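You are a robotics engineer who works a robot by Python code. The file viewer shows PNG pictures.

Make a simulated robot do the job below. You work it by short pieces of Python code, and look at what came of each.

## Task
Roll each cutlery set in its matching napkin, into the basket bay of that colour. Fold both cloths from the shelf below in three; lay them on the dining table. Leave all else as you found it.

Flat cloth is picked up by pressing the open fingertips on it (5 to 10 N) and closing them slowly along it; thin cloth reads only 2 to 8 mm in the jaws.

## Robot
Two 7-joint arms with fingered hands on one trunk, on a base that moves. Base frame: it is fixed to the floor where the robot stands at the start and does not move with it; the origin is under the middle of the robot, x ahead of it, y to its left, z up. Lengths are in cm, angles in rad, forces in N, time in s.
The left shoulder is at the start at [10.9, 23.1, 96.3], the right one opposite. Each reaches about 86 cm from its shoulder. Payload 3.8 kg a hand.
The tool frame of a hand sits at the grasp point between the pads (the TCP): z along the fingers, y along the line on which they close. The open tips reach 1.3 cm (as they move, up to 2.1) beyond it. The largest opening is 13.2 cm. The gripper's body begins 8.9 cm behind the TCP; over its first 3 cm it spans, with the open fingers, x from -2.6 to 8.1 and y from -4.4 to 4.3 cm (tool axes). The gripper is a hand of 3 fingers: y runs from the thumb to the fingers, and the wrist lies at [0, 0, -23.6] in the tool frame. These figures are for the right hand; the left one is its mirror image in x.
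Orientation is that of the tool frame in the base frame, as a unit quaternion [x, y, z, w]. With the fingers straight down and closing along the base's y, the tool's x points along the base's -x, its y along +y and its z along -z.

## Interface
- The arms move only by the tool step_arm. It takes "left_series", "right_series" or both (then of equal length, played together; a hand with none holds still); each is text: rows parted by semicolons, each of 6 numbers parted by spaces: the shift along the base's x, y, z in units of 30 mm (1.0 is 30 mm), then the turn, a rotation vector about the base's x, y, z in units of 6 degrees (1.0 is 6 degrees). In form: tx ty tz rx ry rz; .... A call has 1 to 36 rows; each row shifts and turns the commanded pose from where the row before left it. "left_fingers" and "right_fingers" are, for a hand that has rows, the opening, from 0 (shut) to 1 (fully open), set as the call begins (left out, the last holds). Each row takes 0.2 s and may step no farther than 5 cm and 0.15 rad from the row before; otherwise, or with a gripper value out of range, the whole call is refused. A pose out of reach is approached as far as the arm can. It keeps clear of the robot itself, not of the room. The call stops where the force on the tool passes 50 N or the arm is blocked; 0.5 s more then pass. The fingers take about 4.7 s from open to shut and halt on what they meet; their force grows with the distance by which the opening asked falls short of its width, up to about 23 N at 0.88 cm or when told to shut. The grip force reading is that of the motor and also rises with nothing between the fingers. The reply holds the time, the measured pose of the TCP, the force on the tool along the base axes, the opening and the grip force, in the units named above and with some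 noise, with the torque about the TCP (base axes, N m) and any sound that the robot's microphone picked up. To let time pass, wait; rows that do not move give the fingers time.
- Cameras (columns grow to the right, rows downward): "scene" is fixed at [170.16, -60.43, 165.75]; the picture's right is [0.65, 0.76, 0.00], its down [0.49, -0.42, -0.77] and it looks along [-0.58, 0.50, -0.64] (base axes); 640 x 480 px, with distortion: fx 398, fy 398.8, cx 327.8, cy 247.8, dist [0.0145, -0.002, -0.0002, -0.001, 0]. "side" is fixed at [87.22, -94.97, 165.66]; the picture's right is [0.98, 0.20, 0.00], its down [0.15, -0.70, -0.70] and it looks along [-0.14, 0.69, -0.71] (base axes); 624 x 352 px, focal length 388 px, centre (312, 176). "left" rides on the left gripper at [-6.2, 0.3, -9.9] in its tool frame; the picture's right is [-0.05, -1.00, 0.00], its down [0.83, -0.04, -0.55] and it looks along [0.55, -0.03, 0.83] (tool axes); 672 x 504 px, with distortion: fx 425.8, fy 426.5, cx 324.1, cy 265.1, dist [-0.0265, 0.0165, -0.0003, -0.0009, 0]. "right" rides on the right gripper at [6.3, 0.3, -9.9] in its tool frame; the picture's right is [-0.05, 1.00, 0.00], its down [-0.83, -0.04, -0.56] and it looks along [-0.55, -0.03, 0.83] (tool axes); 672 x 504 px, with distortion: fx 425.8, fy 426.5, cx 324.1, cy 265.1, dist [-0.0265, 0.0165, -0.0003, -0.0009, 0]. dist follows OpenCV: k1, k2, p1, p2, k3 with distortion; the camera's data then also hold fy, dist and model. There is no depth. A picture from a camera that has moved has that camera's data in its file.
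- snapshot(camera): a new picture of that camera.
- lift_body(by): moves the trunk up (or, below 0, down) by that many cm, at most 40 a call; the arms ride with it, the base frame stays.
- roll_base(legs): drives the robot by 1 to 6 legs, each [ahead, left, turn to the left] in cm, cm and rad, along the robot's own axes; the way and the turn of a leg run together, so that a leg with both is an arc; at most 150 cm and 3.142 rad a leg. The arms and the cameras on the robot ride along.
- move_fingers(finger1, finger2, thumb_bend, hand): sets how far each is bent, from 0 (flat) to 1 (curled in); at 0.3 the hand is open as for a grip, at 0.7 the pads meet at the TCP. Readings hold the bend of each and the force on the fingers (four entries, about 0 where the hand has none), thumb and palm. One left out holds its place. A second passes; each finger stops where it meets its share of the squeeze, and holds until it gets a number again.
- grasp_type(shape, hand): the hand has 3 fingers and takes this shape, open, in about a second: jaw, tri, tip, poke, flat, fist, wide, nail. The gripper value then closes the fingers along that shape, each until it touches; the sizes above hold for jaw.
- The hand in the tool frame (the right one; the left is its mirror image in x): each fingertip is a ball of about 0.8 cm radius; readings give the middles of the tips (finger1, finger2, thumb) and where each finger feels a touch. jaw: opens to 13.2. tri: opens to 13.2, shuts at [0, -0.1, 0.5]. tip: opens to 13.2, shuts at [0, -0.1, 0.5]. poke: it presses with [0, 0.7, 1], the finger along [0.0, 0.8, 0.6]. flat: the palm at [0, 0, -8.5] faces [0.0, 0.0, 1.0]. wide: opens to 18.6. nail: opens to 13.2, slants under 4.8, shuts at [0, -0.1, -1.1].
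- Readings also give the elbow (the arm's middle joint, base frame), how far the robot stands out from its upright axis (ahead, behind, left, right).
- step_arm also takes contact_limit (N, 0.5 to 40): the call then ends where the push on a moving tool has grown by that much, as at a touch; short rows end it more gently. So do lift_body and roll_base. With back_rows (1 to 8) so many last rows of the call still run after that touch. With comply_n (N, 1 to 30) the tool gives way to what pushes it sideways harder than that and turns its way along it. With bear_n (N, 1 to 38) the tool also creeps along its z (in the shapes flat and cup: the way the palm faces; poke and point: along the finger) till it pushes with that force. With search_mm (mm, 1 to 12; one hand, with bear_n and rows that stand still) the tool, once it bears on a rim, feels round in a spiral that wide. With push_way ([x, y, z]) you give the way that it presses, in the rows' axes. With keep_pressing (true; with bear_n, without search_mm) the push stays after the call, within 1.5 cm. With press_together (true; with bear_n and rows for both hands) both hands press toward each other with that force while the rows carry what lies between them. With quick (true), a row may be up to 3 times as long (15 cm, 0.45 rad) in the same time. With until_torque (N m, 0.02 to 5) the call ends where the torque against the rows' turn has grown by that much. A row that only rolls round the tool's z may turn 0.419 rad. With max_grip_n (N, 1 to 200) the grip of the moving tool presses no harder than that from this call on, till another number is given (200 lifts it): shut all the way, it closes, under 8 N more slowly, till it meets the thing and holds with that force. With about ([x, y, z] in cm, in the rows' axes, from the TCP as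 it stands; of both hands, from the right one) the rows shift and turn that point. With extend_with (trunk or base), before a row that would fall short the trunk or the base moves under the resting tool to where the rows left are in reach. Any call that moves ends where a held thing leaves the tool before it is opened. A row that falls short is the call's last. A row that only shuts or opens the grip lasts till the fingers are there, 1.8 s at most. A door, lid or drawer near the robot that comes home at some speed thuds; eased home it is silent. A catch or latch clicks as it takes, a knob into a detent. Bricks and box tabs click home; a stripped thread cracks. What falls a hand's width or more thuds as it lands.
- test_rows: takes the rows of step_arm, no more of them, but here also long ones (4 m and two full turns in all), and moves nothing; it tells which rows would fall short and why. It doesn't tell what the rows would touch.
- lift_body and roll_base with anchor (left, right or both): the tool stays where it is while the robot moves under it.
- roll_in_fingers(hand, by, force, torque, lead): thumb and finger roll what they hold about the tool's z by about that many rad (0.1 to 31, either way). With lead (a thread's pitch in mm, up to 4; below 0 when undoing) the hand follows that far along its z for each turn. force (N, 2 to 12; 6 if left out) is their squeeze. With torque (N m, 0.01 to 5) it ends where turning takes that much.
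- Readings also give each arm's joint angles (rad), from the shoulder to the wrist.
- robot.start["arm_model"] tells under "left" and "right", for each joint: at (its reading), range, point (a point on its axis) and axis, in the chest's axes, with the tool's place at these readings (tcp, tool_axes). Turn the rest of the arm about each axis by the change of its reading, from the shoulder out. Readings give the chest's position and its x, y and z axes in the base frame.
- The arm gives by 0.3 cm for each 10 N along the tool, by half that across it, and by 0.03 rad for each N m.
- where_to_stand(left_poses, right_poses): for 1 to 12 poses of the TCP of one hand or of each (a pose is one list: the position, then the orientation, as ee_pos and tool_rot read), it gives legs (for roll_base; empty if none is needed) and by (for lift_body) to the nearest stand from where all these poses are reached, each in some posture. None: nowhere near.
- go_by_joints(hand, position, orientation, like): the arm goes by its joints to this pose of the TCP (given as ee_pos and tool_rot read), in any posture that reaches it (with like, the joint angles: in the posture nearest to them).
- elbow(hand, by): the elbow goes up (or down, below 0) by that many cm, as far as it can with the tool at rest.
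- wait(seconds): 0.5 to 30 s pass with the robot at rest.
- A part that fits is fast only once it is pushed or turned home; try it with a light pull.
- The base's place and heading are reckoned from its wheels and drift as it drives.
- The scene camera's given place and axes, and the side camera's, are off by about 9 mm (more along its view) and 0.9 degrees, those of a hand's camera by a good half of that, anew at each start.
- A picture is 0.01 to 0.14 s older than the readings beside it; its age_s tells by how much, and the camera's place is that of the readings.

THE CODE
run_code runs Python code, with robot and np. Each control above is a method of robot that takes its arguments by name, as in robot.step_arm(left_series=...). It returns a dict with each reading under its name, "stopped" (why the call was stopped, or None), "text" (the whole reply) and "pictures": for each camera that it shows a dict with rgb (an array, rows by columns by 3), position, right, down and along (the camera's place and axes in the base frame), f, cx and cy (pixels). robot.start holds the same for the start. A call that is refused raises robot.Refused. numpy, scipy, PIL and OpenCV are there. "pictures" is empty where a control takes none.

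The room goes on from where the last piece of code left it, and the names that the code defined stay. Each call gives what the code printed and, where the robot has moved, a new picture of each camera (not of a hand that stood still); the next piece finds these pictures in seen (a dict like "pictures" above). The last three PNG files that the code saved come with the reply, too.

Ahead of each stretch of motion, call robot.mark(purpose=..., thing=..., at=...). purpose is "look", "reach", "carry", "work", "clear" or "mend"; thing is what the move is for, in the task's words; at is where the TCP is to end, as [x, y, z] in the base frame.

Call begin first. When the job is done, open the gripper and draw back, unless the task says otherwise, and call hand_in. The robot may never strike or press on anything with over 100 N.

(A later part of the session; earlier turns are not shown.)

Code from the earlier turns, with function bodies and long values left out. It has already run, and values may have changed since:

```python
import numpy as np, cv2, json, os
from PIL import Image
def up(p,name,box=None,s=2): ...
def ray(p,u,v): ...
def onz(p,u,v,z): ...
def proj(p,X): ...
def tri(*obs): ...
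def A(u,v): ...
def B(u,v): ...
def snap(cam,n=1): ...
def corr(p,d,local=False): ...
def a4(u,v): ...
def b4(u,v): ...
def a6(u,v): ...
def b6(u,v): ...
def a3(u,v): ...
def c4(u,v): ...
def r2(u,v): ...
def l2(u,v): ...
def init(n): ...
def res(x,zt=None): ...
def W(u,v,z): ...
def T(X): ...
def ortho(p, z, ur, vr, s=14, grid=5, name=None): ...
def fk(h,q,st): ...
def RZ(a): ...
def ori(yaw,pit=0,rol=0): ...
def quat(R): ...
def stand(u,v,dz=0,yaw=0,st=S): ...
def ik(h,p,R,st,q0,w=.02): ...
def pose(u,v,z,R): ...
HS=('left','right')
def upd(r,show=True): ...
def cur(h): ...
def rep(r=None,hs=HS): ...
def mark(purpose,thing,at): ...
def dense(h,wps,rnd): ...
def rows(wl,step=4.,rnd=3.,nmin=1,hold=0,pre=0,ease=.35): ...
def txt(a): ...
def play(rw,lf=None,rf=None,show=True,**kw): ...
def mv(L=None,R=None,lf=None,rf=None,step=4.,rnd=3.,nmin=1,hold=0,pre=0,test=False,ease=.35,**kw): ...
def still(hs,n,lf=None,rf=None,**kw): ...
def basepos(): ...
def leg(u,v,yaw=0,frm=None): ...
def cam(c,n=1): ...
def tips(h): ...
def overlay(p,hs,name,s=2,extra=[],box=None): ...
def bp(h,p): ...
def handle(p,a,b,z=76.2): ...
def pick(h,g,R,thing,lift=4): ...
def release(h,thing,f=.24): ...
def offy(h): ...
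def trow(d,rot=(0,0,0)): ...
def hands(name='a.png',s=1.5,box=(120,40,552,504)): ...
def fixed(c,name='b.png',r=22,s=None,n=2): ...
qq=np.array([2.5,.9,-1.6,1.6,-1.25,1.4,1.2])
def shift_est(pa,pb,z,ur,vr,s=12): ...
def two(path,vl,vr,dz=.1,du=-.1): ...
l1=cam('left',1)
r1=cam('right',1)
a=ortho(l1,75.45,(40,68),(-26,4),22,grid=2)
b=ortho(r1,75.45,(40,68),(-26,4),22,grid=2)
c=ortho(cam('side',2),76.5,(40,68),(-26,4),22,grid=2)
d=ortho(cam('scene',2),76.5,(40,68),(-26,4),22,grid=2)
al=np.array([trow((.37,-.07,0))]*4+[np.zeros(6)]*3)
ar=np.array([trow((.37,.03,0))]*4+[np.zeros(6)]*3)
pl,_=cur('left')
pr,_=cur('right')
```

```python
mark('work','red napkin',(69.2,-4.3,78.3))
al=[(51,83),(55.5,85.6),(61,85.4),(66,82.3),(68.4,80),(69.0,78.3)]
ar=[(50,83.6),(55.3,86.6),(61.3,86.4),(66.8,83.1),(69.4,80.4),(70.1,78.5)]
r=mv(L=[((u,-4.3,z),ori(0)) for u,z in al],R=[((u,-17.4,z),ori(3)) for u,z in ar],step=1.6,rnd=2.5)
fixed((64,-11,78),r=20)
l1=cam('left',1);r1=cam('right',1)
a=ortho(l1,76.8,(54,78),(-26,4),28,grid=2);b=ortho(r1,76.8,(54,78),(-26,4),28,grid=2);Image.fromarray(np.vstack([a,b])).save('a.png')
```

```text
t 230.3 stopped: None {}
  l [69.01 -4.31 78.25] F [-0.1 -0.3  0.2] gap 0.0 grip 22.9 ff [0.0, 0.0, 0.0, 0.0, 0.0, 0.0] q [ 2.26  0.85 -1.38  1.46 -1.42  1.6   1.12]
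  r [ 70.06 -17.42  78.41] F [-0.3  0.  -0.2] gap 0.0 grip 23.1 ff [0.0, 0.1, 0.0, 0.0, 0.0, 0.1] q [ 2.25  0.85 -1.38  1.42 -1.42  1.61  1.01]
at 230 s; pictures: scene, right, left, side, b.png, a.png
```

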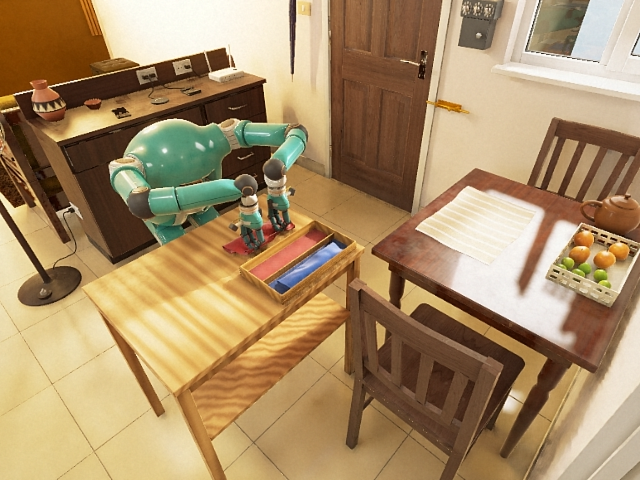

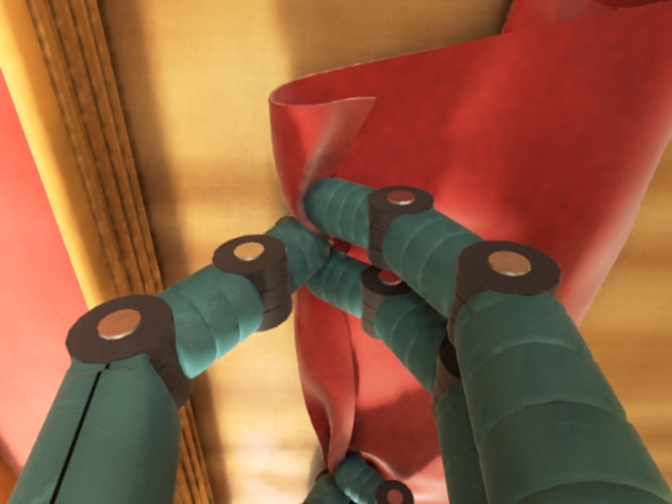

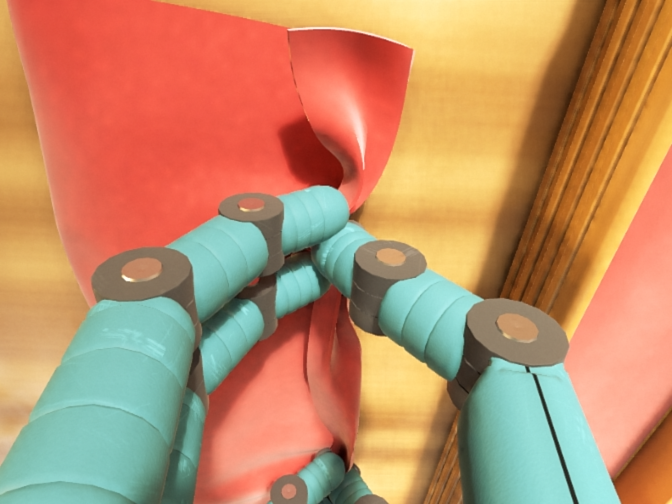

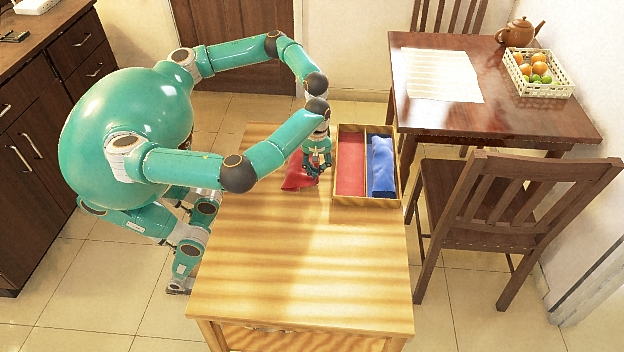

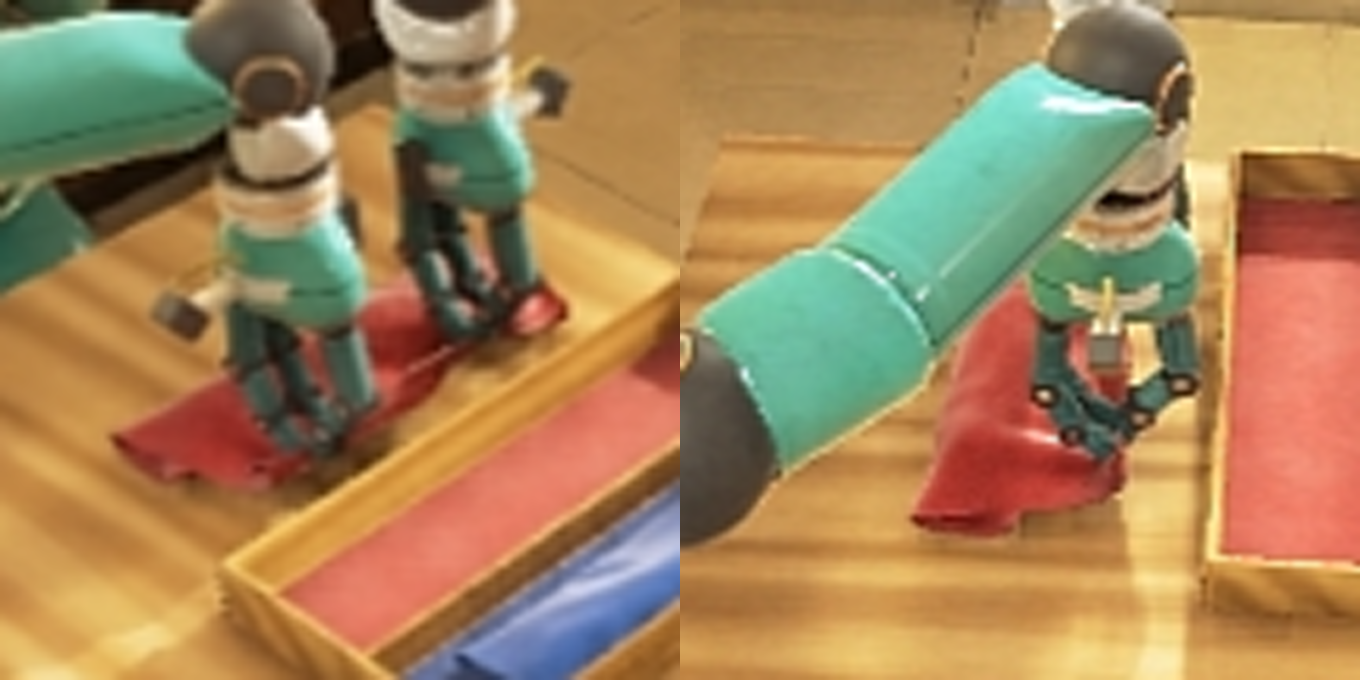

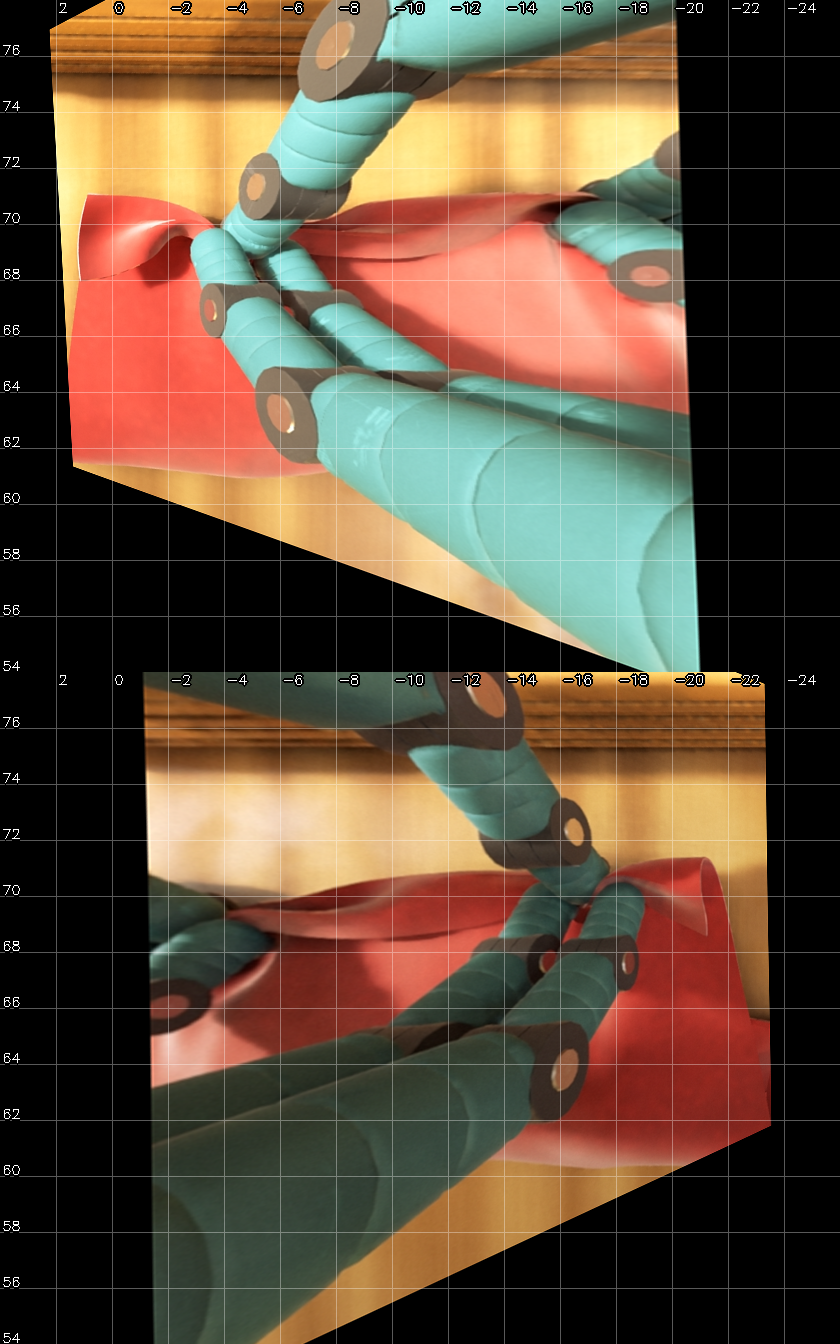

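```python
mark('clear','red napkin',(63.3,-5,83))
r=mv(L=[(69.6,-4.3,78.6)],R=[(70.7,-17.4,78.8)],lf=.15,rf=.15,nmin=4,show=False)
r=mv(L=[(71.6,-4.3,79.6),(72,-4.4,82.5),(67,-5,84)],R=[(72.2,-17.4,80),(72.4,-17.2,82.7),(67,-16.6,84)],step=2,rnd=1.2,show=False)
mark('reach','red roll',(63.2,-5,77.3))
r=mv(L=[((63.3,-5,82.5),ori(0))],R=[((63.1,-16.3,82.5),ori(0))],lf=.47,rf=.47,nmin=6)
fixed((64,-11,78),r=20)
l1=cam('left',1);r1=cam('right',1)
a=ortho(l1,76.8,(54,78),(-26,4),28,grid=2);b=ortho(r1,76.8,(54,78),(-26,4),28,grid=2);Image.fromarray(np.vstack([a,b])).save('a.png')
```

```text
t 235.2 stopped: None {}
  l [63.3  -5.03 82.47] F [-0.1  0.   0. ] gap 6.1 grip 0.1 ff [0.0, 0.0, 0.0, 0.0, 0.0, 0.1] q [ 2.33  0.92 -1.35  1.67 -1.33  1.63  1.29]
  r [ 63.14 -16.23  82.52] F [-0.2 -0.1 -0.2] gap 6.1 grip 0.1 ff [0.0, 0.0, 0.0, 0.0, 0.1, 0.0] q [ 2.33  0.93 -1.35  1.69 -1.33  1.63  1.28]
at 235 s; pictures: scene, right, left, side, b.png, a.png
```

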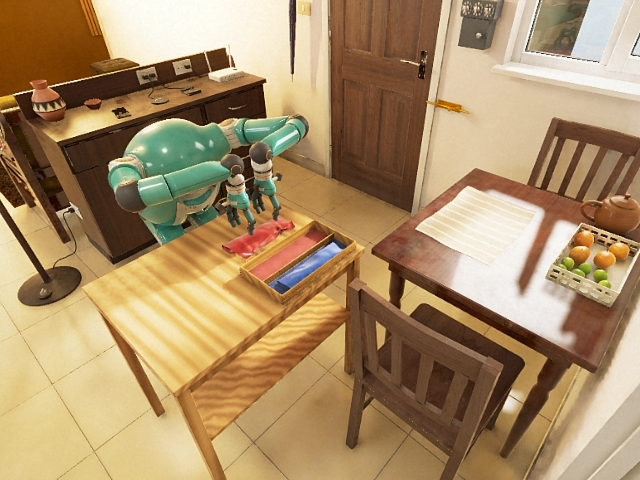

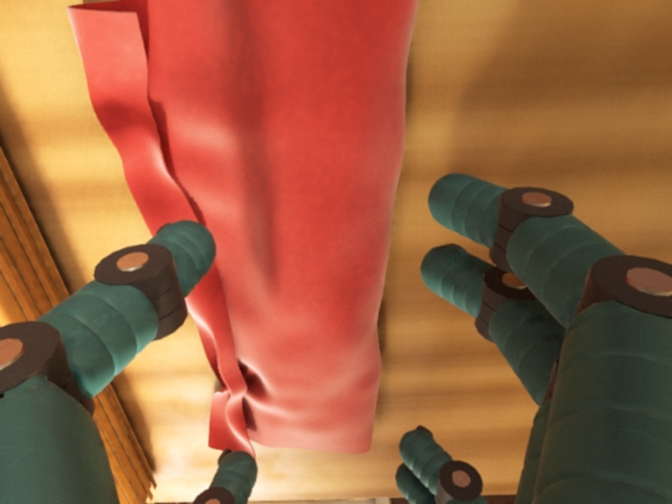

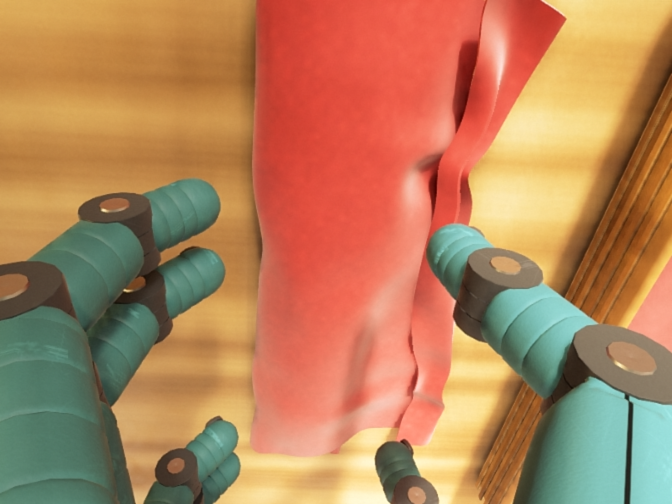

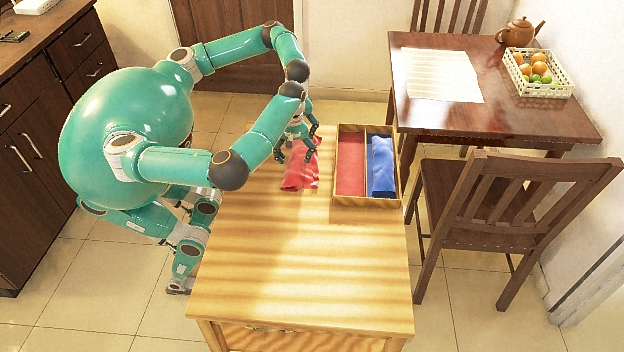

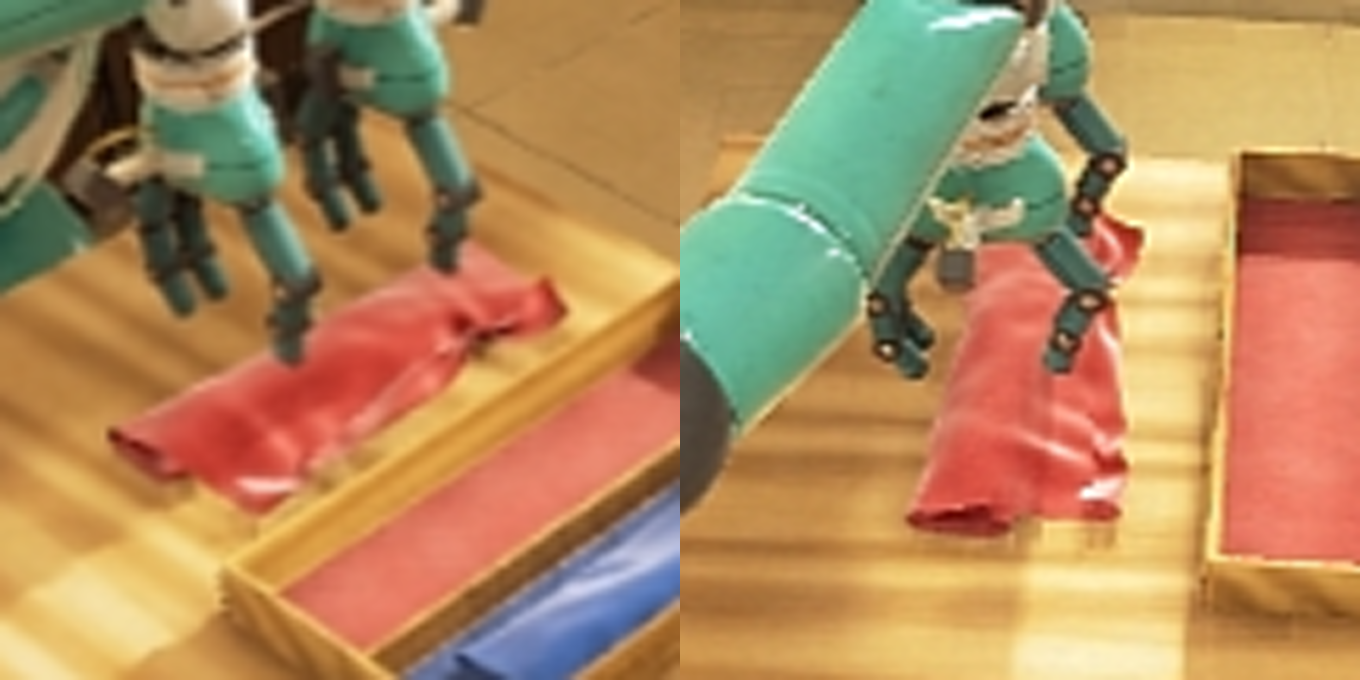

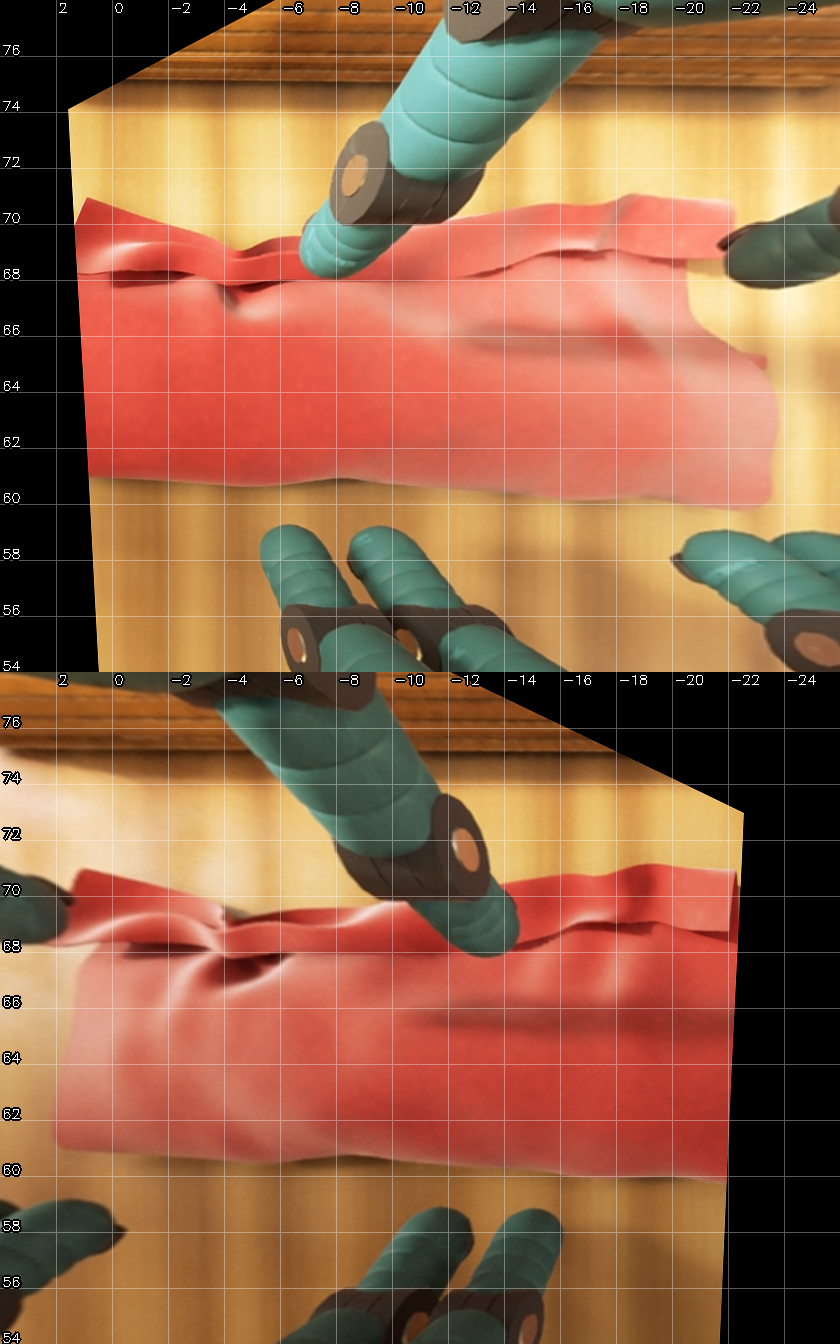

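```python
mark('reach','red roll',(63.3,-5.3,77.25))
r=mv(L=[((63.3,-5.3,77.25),ori(0))],R=[((62.8,-16.4,77.38),ori(-2))],step=1.6)
r=still(HS,9,lf=0,rf=0,max_grip_n=8)
pl,_=cur('left');pr,_=cur('right')
mark('carry','red roll',(81.5,-5.3,78.5))
r=mv(L=[((63.2,-5.3,82),ori(0))],R=[((63.0,-16.4,82.1),ori(0))],step=1.2,hold=2)
print([r.get(h+'_mean force') for h in HS])
fixed((66,-11,80),r=20)
```

```text
t 236.7 stopped: None {}
  l [63.34 -5.32 77.2 ] F [-0.1  0.2  0.4] gap 6.1 grip 0.1 ff [0.0, 0.1, 0.0, 0.0, 0.1, 0.0] q [ 2.24  0.9  -1.38  1.71 -1.41  1.55  1.3 ]
  r [ 62.73 -16.4   77.32] F [-0.2 -0.5  0.2] gap 6.11 grip 0.0 ff [0.0, 0.0, 0.1, 0.0, 0.0, 0.0] q [ 2.24  0.94 -1.38  1.76 -1.41  1.55  1.35]
t 241.1 stopped: None {}
  l [63.33 -5.31 77.22] F [-0.1 -0.3  0.1] gap 1.46 grip 7.8 ff [0.1, 0.3, 0.0, 0.1, 0.0, 0.1] q [ 2.24  0.9  -1.38  1.71 -1.41  1.55  1.3 ]
  r [ 62.77 -16.39  77.49] F [0.7 0.3 3.7] gap 2.05 grip 8.8 ff [0.2, 0.0, 0.1, 0.1, 0.0, 0.0] q [ 2.25  0.94 -1.38  1.76 -1.41  1.55  1.35]
t 243.1 stopped: None {}
  l [63.22 -5.29 82.04] F [ 0.  -0.8 -0.4] gap 1.18 grip 8.0 ff [0.1, 0.2, 0.0, 0.0, 0.1, 0.0] q [ 2.33  0.91 -1.36  1.68 -1.33  1.62  1.3 ]
  r [ 63.   -16.34  81.97] F [-0.4  1.  -0.6] gap 1.73 grip 8.5 ff [0.1, 0.0, 0.1, 0.0, 0.0, 0.0] q [ 2.33  0.94 -1.36  1.7  -1.32  1.62  1.28]
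[[-0.07, -0.93, -0.5], [-0.42, 0.82, -0.56]]
at 244 s; pictures: scene, right, left, side, b.png
```

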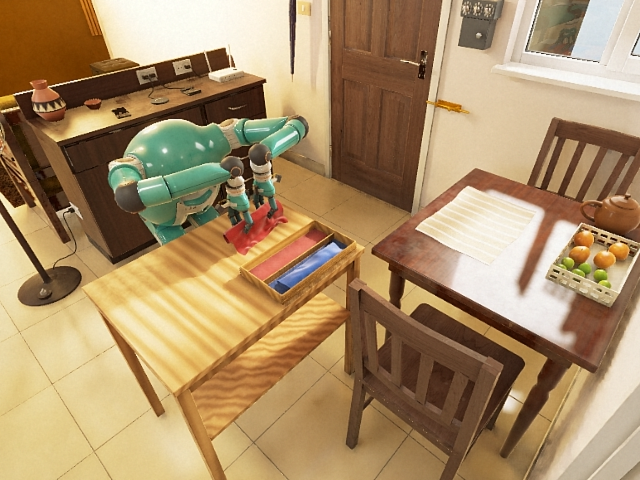

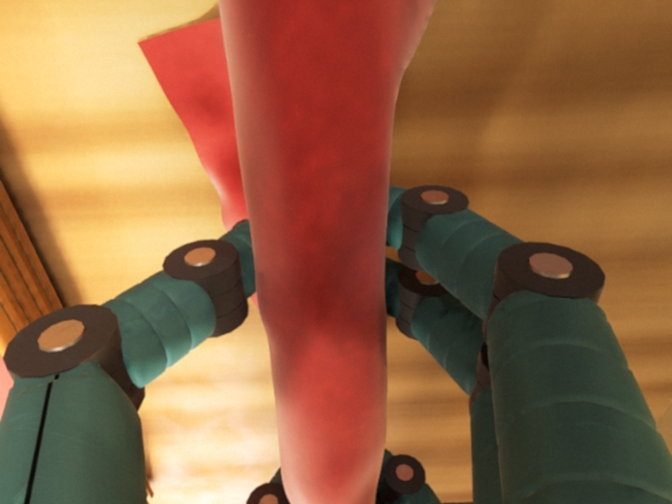

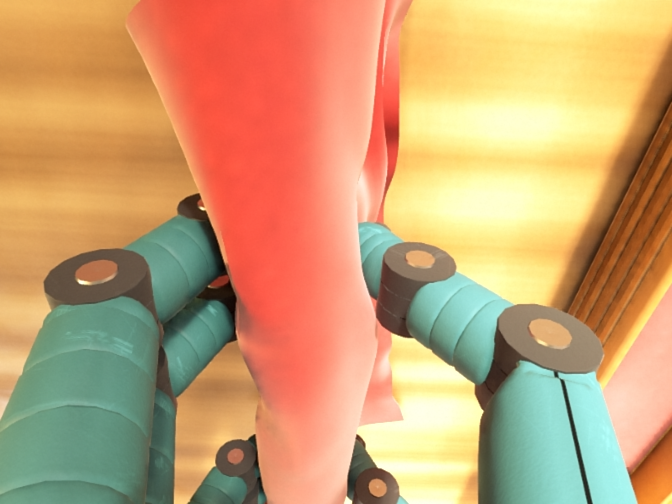

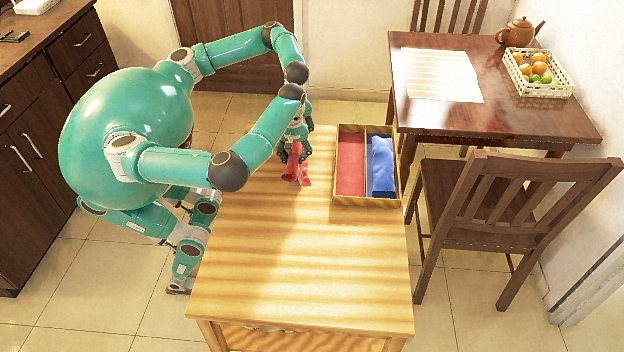

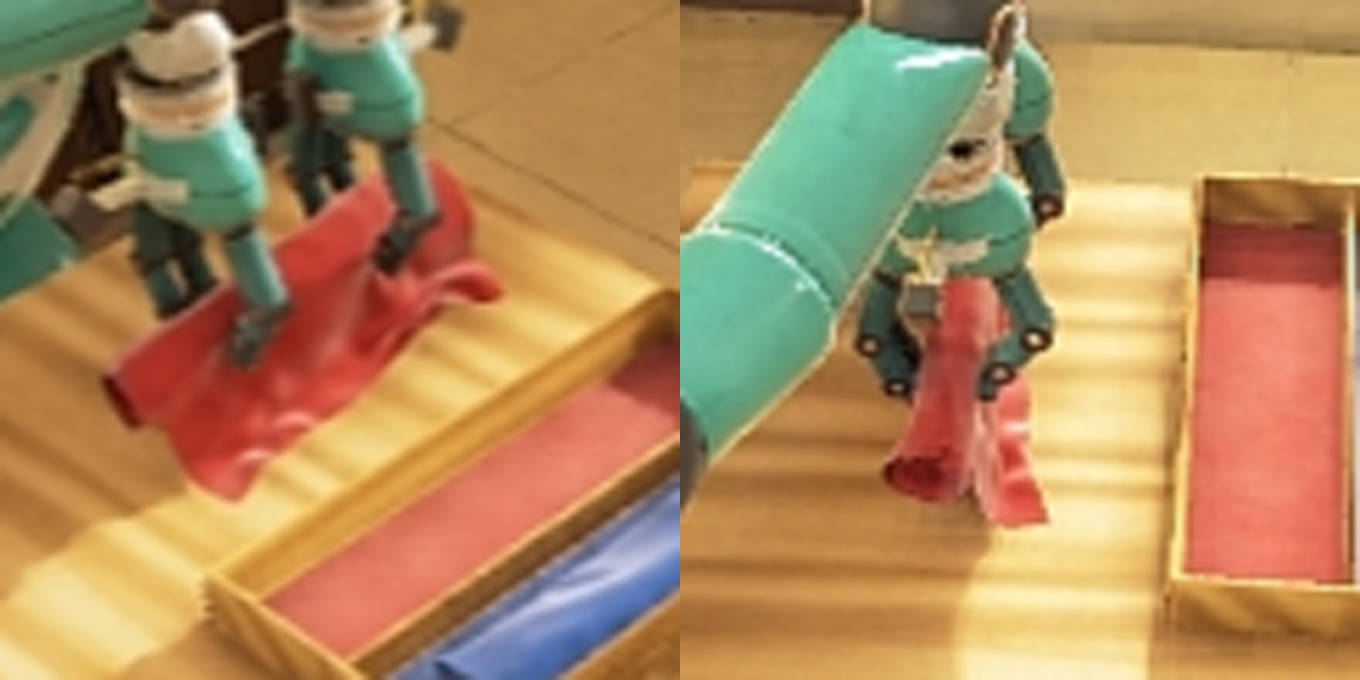

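```python
mark('carry','red roll',(81.6,-5.2,78.5))
path=[((70,83.3),5),((76,82.0),10),((81.9,81.3),14),((81.7,79.6),15)]
r=mv(**two(path,-5.2,-16.2,du=-.15),step=1.8,rnd=1.5)
r=play({h:np.array([trow((0,0,-.28))]*4) for h in HS},contact_limit=2.)
fixed((82,-11,80),r=20)
```

```text
t 248.2 stopped: None {}
  l [81.68 -5.19 79.57] F [-0.  -0.1  0. ] gap 1.09 grip 7.6 ff [0.0, 0.3, 0.0, 0.1, 0.2, 0.1] q [ 2.29  0.69 -1.42  1.06 -1.62  1.44  0.89]
  r [ 81.59 -16.2   79.69] F [-0.1 -0.4 -0.5] gap 1.62 grip 7.9 ff [0.1, 0.0, 0.0, 0.0, 0.0, 0.0] q [ 2.29  0.7  -1.42  1.06 -1.61  1.45  0.87]
t 249.6 stopped: None {}
  l [81.73 -5.2  78.49] F [-0.1 -0.1  0.9] gap 0.9 grip 8.1 ff [0.0, 0.3, 0.1, 0.0, 0.0, 0.0] q [ 2.27  0.69 -1.42  1.07 -1.62  1.42  0.9 ]
  r [ 81.57 -16.25  78.62] F [-0.5  0.3 -0.7] gap 1.62 grip 8.5 ff [0.1, 0.1, 0.1, 0.1, 0.0, 0.0] q [ 2.27  0.7  -1.42  1.08 -1.61  1.43  0.88]
at 251 s; pictures: scene, right, left, side, b.png
```

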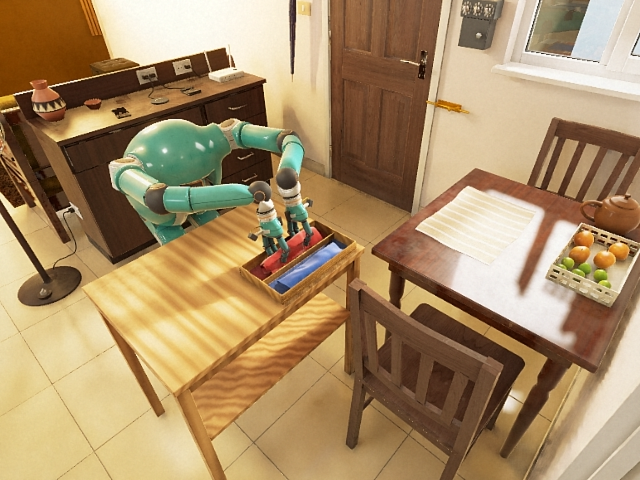

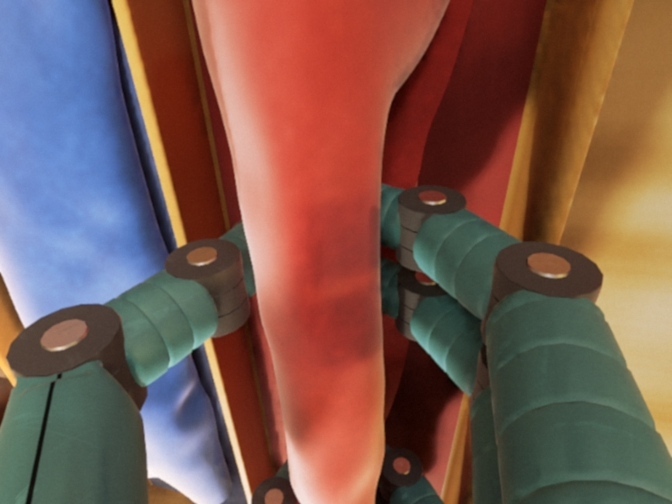

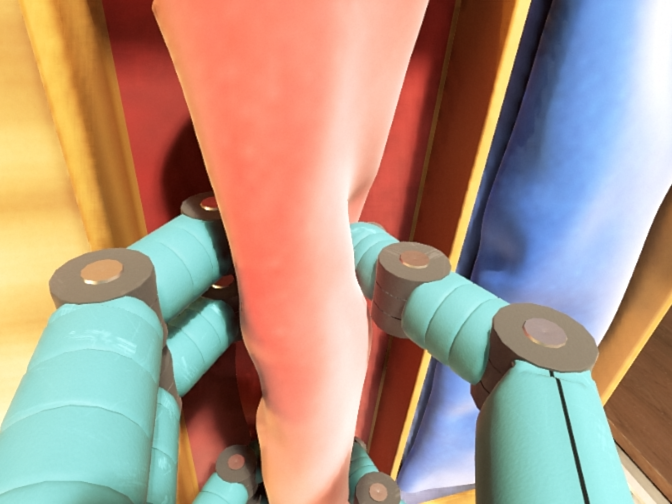

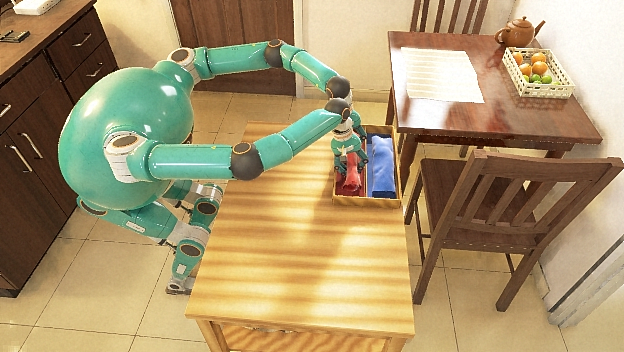

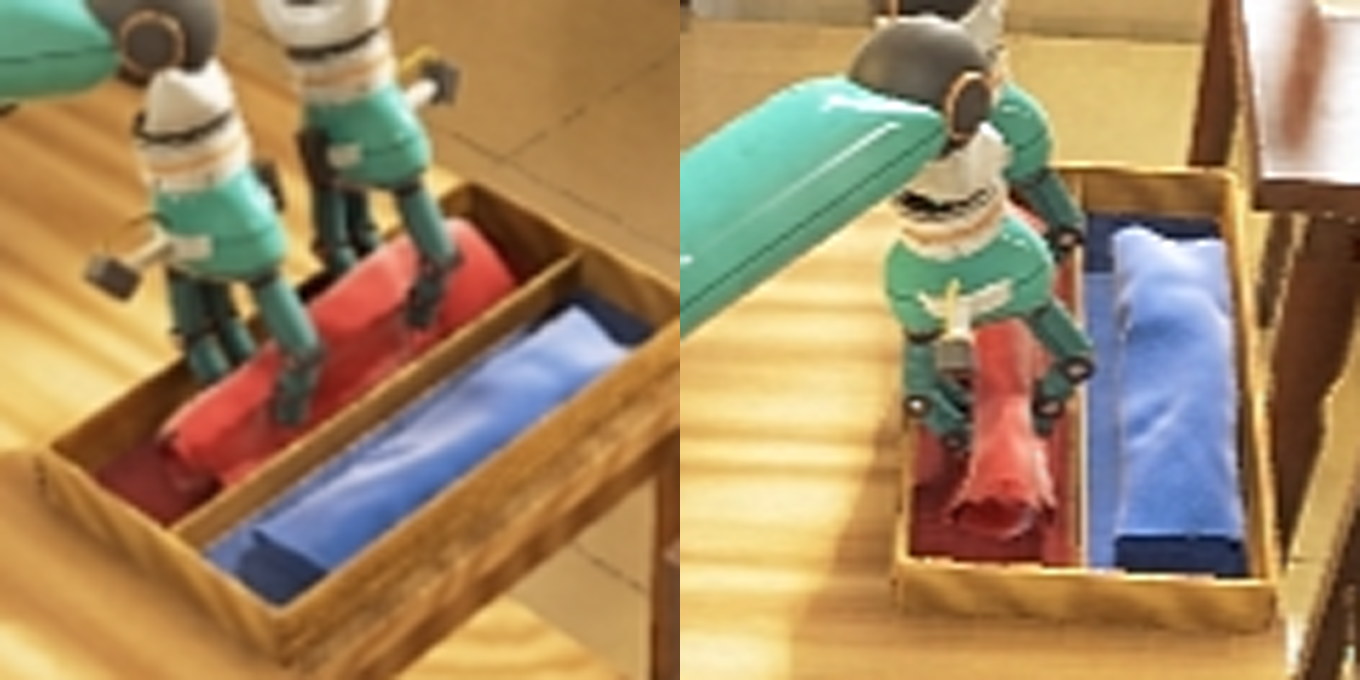

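```python
mark('clear','red roll',(78,-5.2,87))
a=np.array([trow((0,0,.05)),trow((0,0,.1)),trow((0,0,.15)),trow((0,0,.2))])
r=play({'left':a,'right':a},lf=.22,rf=.22,max_grip_n=200)
a=np.array([trow((-.05,0,.25)),trow((-.05,0,.3)),trow((-.1,0,.35))])
r=play({'left':a,'right':a},lf=.34,rf=.34)
hands('a.png',box=(100,0,572,504),s=1.4)
pl,_=cur('left');pr,_=cur('right')
r=mv(L=[pl+[-1,0,4],pl+[-4,0,8]],R=[pr+[-1,0,4],pr+[-4,0,8]],step=1.8)
fixed((84,-11,78),r=20)
```

```text
t 252.4 stopped: None {}
  l [81.7  -5.23 78.95] F [-0.2  0.2 -0.3] gap 3.02 grip 0.1 ff [0.1, 0.1, 0.0, 0.0, 0.1, 0.1] q [ 2.28  0.69 -1.42  1.06 -1.62  1.43  0.9 ]
  r [ 81.6  -16.24  79.02] F [-0.9 -0.1 -0.4] gap 2.53 grip 2.2 ff [0.0, 0.0, 0.0, 0.0, 0.0, 0.0] q [ 2.28  0.7  -1.42  1.07 -1.61  1.44  0.87]
t 253.7 stopped: None {}
  l [81.52 -5.21 79.83] F [-0.2  0.2  0. ] gap 4.54 grip 0.1 ff [0.0, 0.1, 0.0, 0.0, 0.0, 0.0] q [ 2.3   0.69 -1.41  1.07 -1.62  1.45  0.9 ]
  r [ 81.34 -16.22  80.  ] F [-0.3 -0.6  0.8] gap 4.5 grip 0.1 ff [0.0, 0.0, 0.1, 0.0, 0.0, 0.0] q [ 2.3   0.71 -1.41  1.08 -1.6   1.45  0.88]
t 255.7 stopped: None {}
  l [77.51 -5.18 87.86] F [0.  0.1 0.1] gap 4.54 grip 0.1 ff [0.0, 0.0, 0.1, 0.1, 0.1, 0.0] q [ 2.43  0.78 -1.39  1.22 -1.53  1.57  0.98]
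  r [ 77.31 -16.25  88.04] F [-0.7 -0.6  0.3] gap 4.5 grip 0.2 ff [0.0, 0.0, 0.0, 0.0, 0.1, 0.1] q [ 2.42  0.79 -1.39  1.23 -1.52  1.58  0.96]
at 256 s; pictures: scene, right, left, side, a.png, b.png
```

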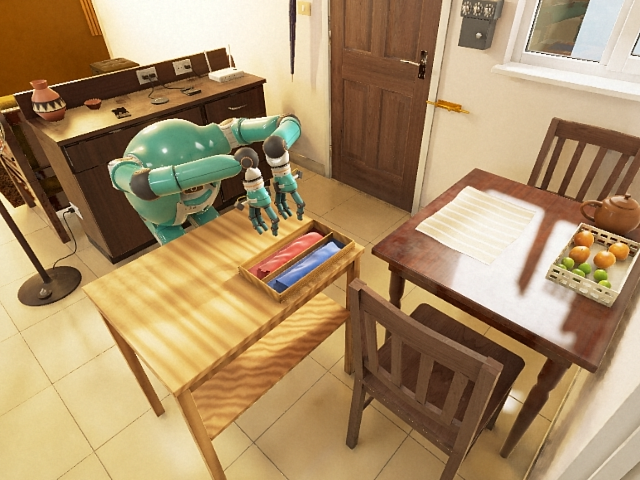

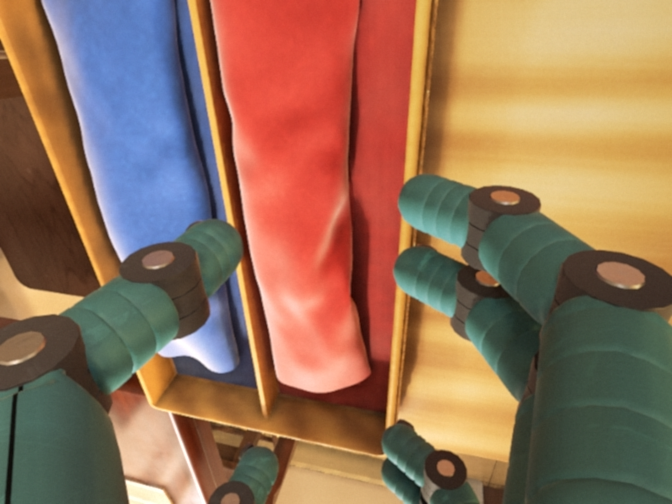

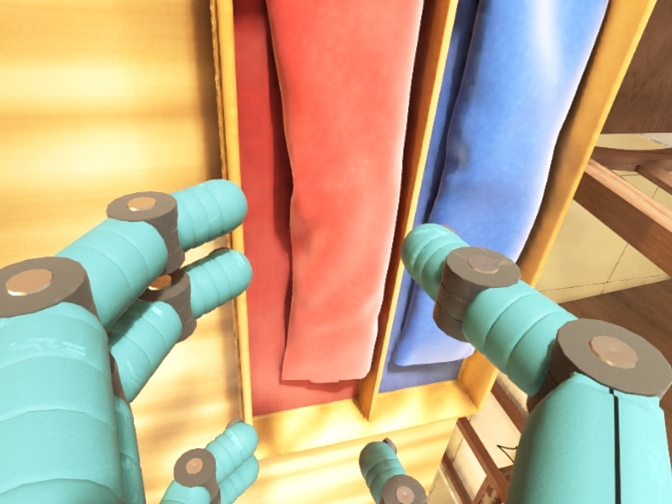

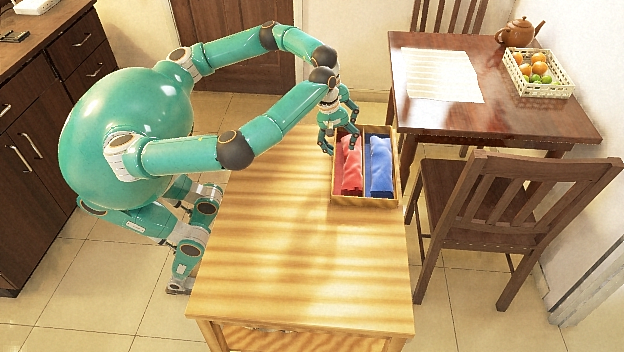

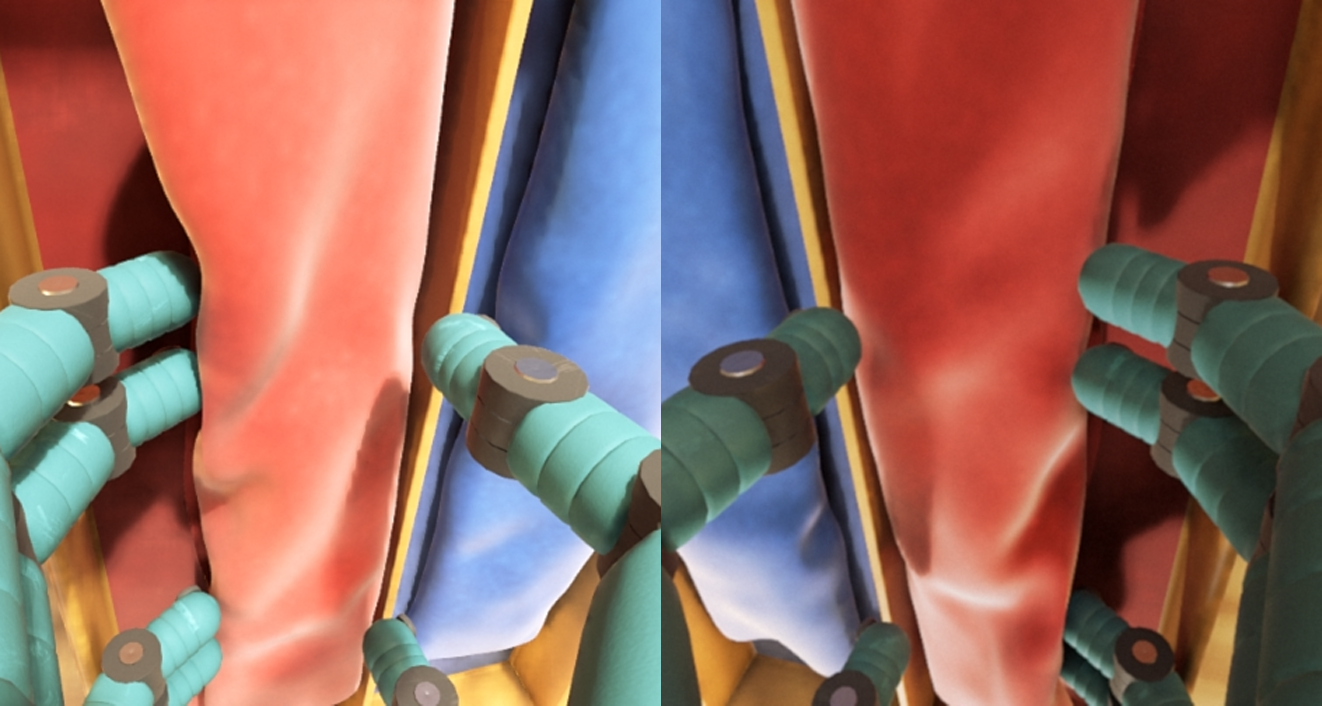

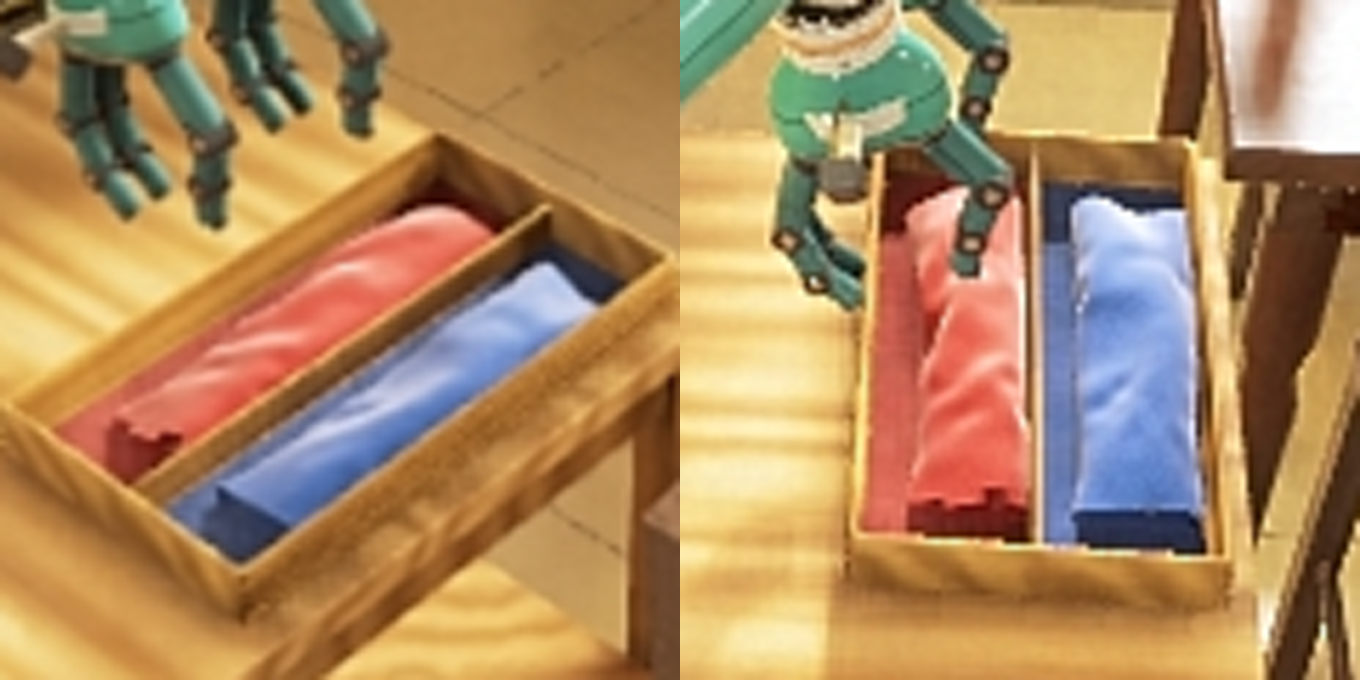

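```python
l1=cam('left',3);up(l1,'a.png',(240,300,480,440),5)
s1=cam('side',6);up(s1,'b.png',(325,120,410,212),10)
print('basket corner now',T(onz(s1,331.2,196.3,79.3)).round(1))
for su in(-8,-12,-16):
    st=stand(su,-9);print(su)
    for tp,pit in[((36,-21,86),30),((35,-21,70),45),((36,-21,54),50),((47,-19,42),30),((47,-19,42),50),((46,-19,41),70),((33,-24,60),40),((33,-25,103),20),((66,-25,80),-30),((55,-25,78),45)]:
        q,e=ik('right',W(*tp),ori(0,pit),st,qq,.05);pts=fk('right',q,st)[2];print('  ',tp,pit,q.round(1),round(e,1),'elbow',T(pts[3]).round(0),'wrist',T(pts[5]).round(0))
```

```text
basket corner now [ 75.3 -28.7  79.3]
-8
   (36, -21, 86) 30 [ 2.6  1.3 -1.5  2.5 -1.6  1.5  1.8] 0.0 elbow [ 25. -51. 111.] wrist [ 24. -21. 106.]
   (35, -21, 70) 45 [ 2.9  0.4 -2.5  2.5 -2.4  1.1  3. ] 3.6 elbow [ 28. -23. 115.] wrist [ 21. -18.  86.]
   (36, -21, 54) 50 [ 2.2  0.4 -2.5  2.3 -2.8  1.6  2.9] 0.0 elbow [ 35. -28.  92.] wrist [ 18. -21.  69.]
   (47, -19, 42) 30 [ 1.7  0.7 -1.8  1.6 -2.7  1.   1.9] 0.0 elbow [ 31. -42.  81.] wrist [ 35. -19.  62.]
   (47, -19, 42) 50 [ 2.   0.3 -2.5  1.6 -2.8  1.2  2.8] 0.9 elbow [ 34. -28.  85.] wrist [ 29. -18.  57.]
   (46, -19, 41) 70 [ 1.8  0.1 -2.5  1.4 -2.8  1.5  2.8] 4.1 elbow [ 30. -25.  78.] wrist [ 24. -15.  51.]
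   (33, -24, 60) 40 [ 2.4  0.5 -2.5  2.5 -2.8  1.4  2.9] 1.1 elbow [ 35. -31. 101.] wrist [ 18. -23.  77.]
   (33, -25, 103) 20 [ 2.9  1.4 -1.4  2.1 -1.1  1.8  1.4] 0.0 elbow [ 20. -53. 115.] wrist [ 25. -25. 125.]
   (66, -25, 80) -30 [ 2.3  0.5 -1.8  0.2 -1.   1.9  0.2] 10.5 elbow [ 35. -29.  99.] wrist [ 65. -26. 102.]
   (55, -25, 78) 45 [ 2.3  1.3 -1.7  2.1 -2.3  1.2  1.6] 0.0 elbow [ 28. -52. 103.] wrist [ 38. -25.  95.]
-12
   (36, -21, 86) 30 [ 2.6  1.3 -1.6  2.4 -1.7  1.4  1.7] 0.0 elbow [ 22. -51. 110.] wrist [ 24. -21. 106.]
   (35, -21, 70) 45 [ 2.8  0.5 -2.5  2.5 -2.6  1.1  2.8] 0.9 elbow [ 26. -29. 114.] wrist [ 19. -20.  87.]
   (36, -21, 54) 50 [ 2.2  0.4 -2.5  2.2 -2.8  1.5  2.9] 0.2 elbow [ 31. -29.  95.] wrist [ 18. -21.  69.]
   (47, -19, 42) 30 [ 1.7  0.7 -1.8  1.5 -2.6  0.9  1.8] 0.0 elbow [ 28. -41.  81.] wrist [ 35. -19.  62.]
   (47, -19, 42) 50 [ 2.   0.3 -2.5  1.5 -2.8  1.   2.7] 0.6 elbow [ 30. -28.  86.] wrist [ 29. -18.  57.]
   (46, -19, 41) 70 [ 1.8  0.2 -2.5  1.3 -2.8  1.4  2.8] 4.1 elbow [ 26. -25.  79.] wrist [ 24. -15.  51.]
   (33, -24, 60) 40 [ 1.9  1.1 -1.9  2.5 -2.8  1.5  2.1] 0.0 elbow [ 26. -50.  91.] wrist [ 18. -24.  78.]
   (33, -25, 103) 20 [ 2.9  1.3 -1.4  2.  -1.1  1.8  1.3] 0.0 elbow [ 17. -52. 115.] wrist [ 25. -25. 125.]
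   (66, -25, 80) -30 [ 2.3  0.5 -1.7  0.2 -1.2  1.9  0.2] 13.7 elbow [ 31. -29.  99.] wrist [ 61. -27. 102.]
   (55, -25, 78) 45 [ 2.4  1.2 -1.8  2.  -2.2  1.   1.6] 0.0 elbow [ 25. -50. 105.] wrist [ 38. -25.  95.]
-16
   (36, -21, 86) 30 [ 2.6  1.2 -1.6  2.2 -1.7  1.4  1.6] 0.0 elbow [ 18. -50. 109.] wrist [ 24. -21. 106.]
   (35, -21, 70) 45 [ 2.1  1.1 -1.7  2.4 -2.6  1.5  2. ] 0.0 elbow [ 23. -49.  97.] wrist [ 18. -21.  87.]
   (36, -21, 54) 50 [ 2.3  0.5 -2.5  2.1 -2.8  1.3  2.8] 0.3 elbow [ 28. -30.  96.] wrist [ 18. -21.  69.]
   (47, -19, 42) 30 [ 1.7  0.6 -1.8  1.3 -2.5  0.8  1.7] 0.0 elbow [ 24. -39.  82.] wrist [ 35. -19.  62.]
   (47, -19, 42) 50 [ 2.   0.3 -2.5  1.3 -2.8  0.9  2.7] 0.3 elbow [ 26. -29.  85.] wrist [ 29. -19.  57.]
   (46, -19, 41) 70 [ 1.8  0.2 -2.5  1.1 -2.8  1.3  2.7] 4.0 elbow [ 22. -25.  79.] wrist [ 24. -15.  51.]
   (33, -24, 60) 40 [ 1.8  1.1 -1.8  2.4 -2.8  1.4  2. ] 0.0 elbow [ 22. -51.  91.] wrist [ 18. -24.  78.]
   (33, -25, 103) 20 [ 2.9  1.3 -1.4  1.8 -1.2  1.7  1.2] 0.0 elbow [ 14. -51. 115.] wrist [ 25. -25. 125.]
   (66, -25, 80) -30 [ 2.3  0.5 -1.6  0.2 -1.2  1.8  0.2] 16.9 elbow [ 27. -30.  99.] wrist [ 57. -27. 102.]
   (55, -25, 78) 45 [ 2.4  1.1 -1.8  1.8 -2.2  1.   1.4] 0.0 elbow [ 22. -49. 103.] wrist [ 38. -25.  95.]
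at 256 s; pictures: a.png, b.png
```

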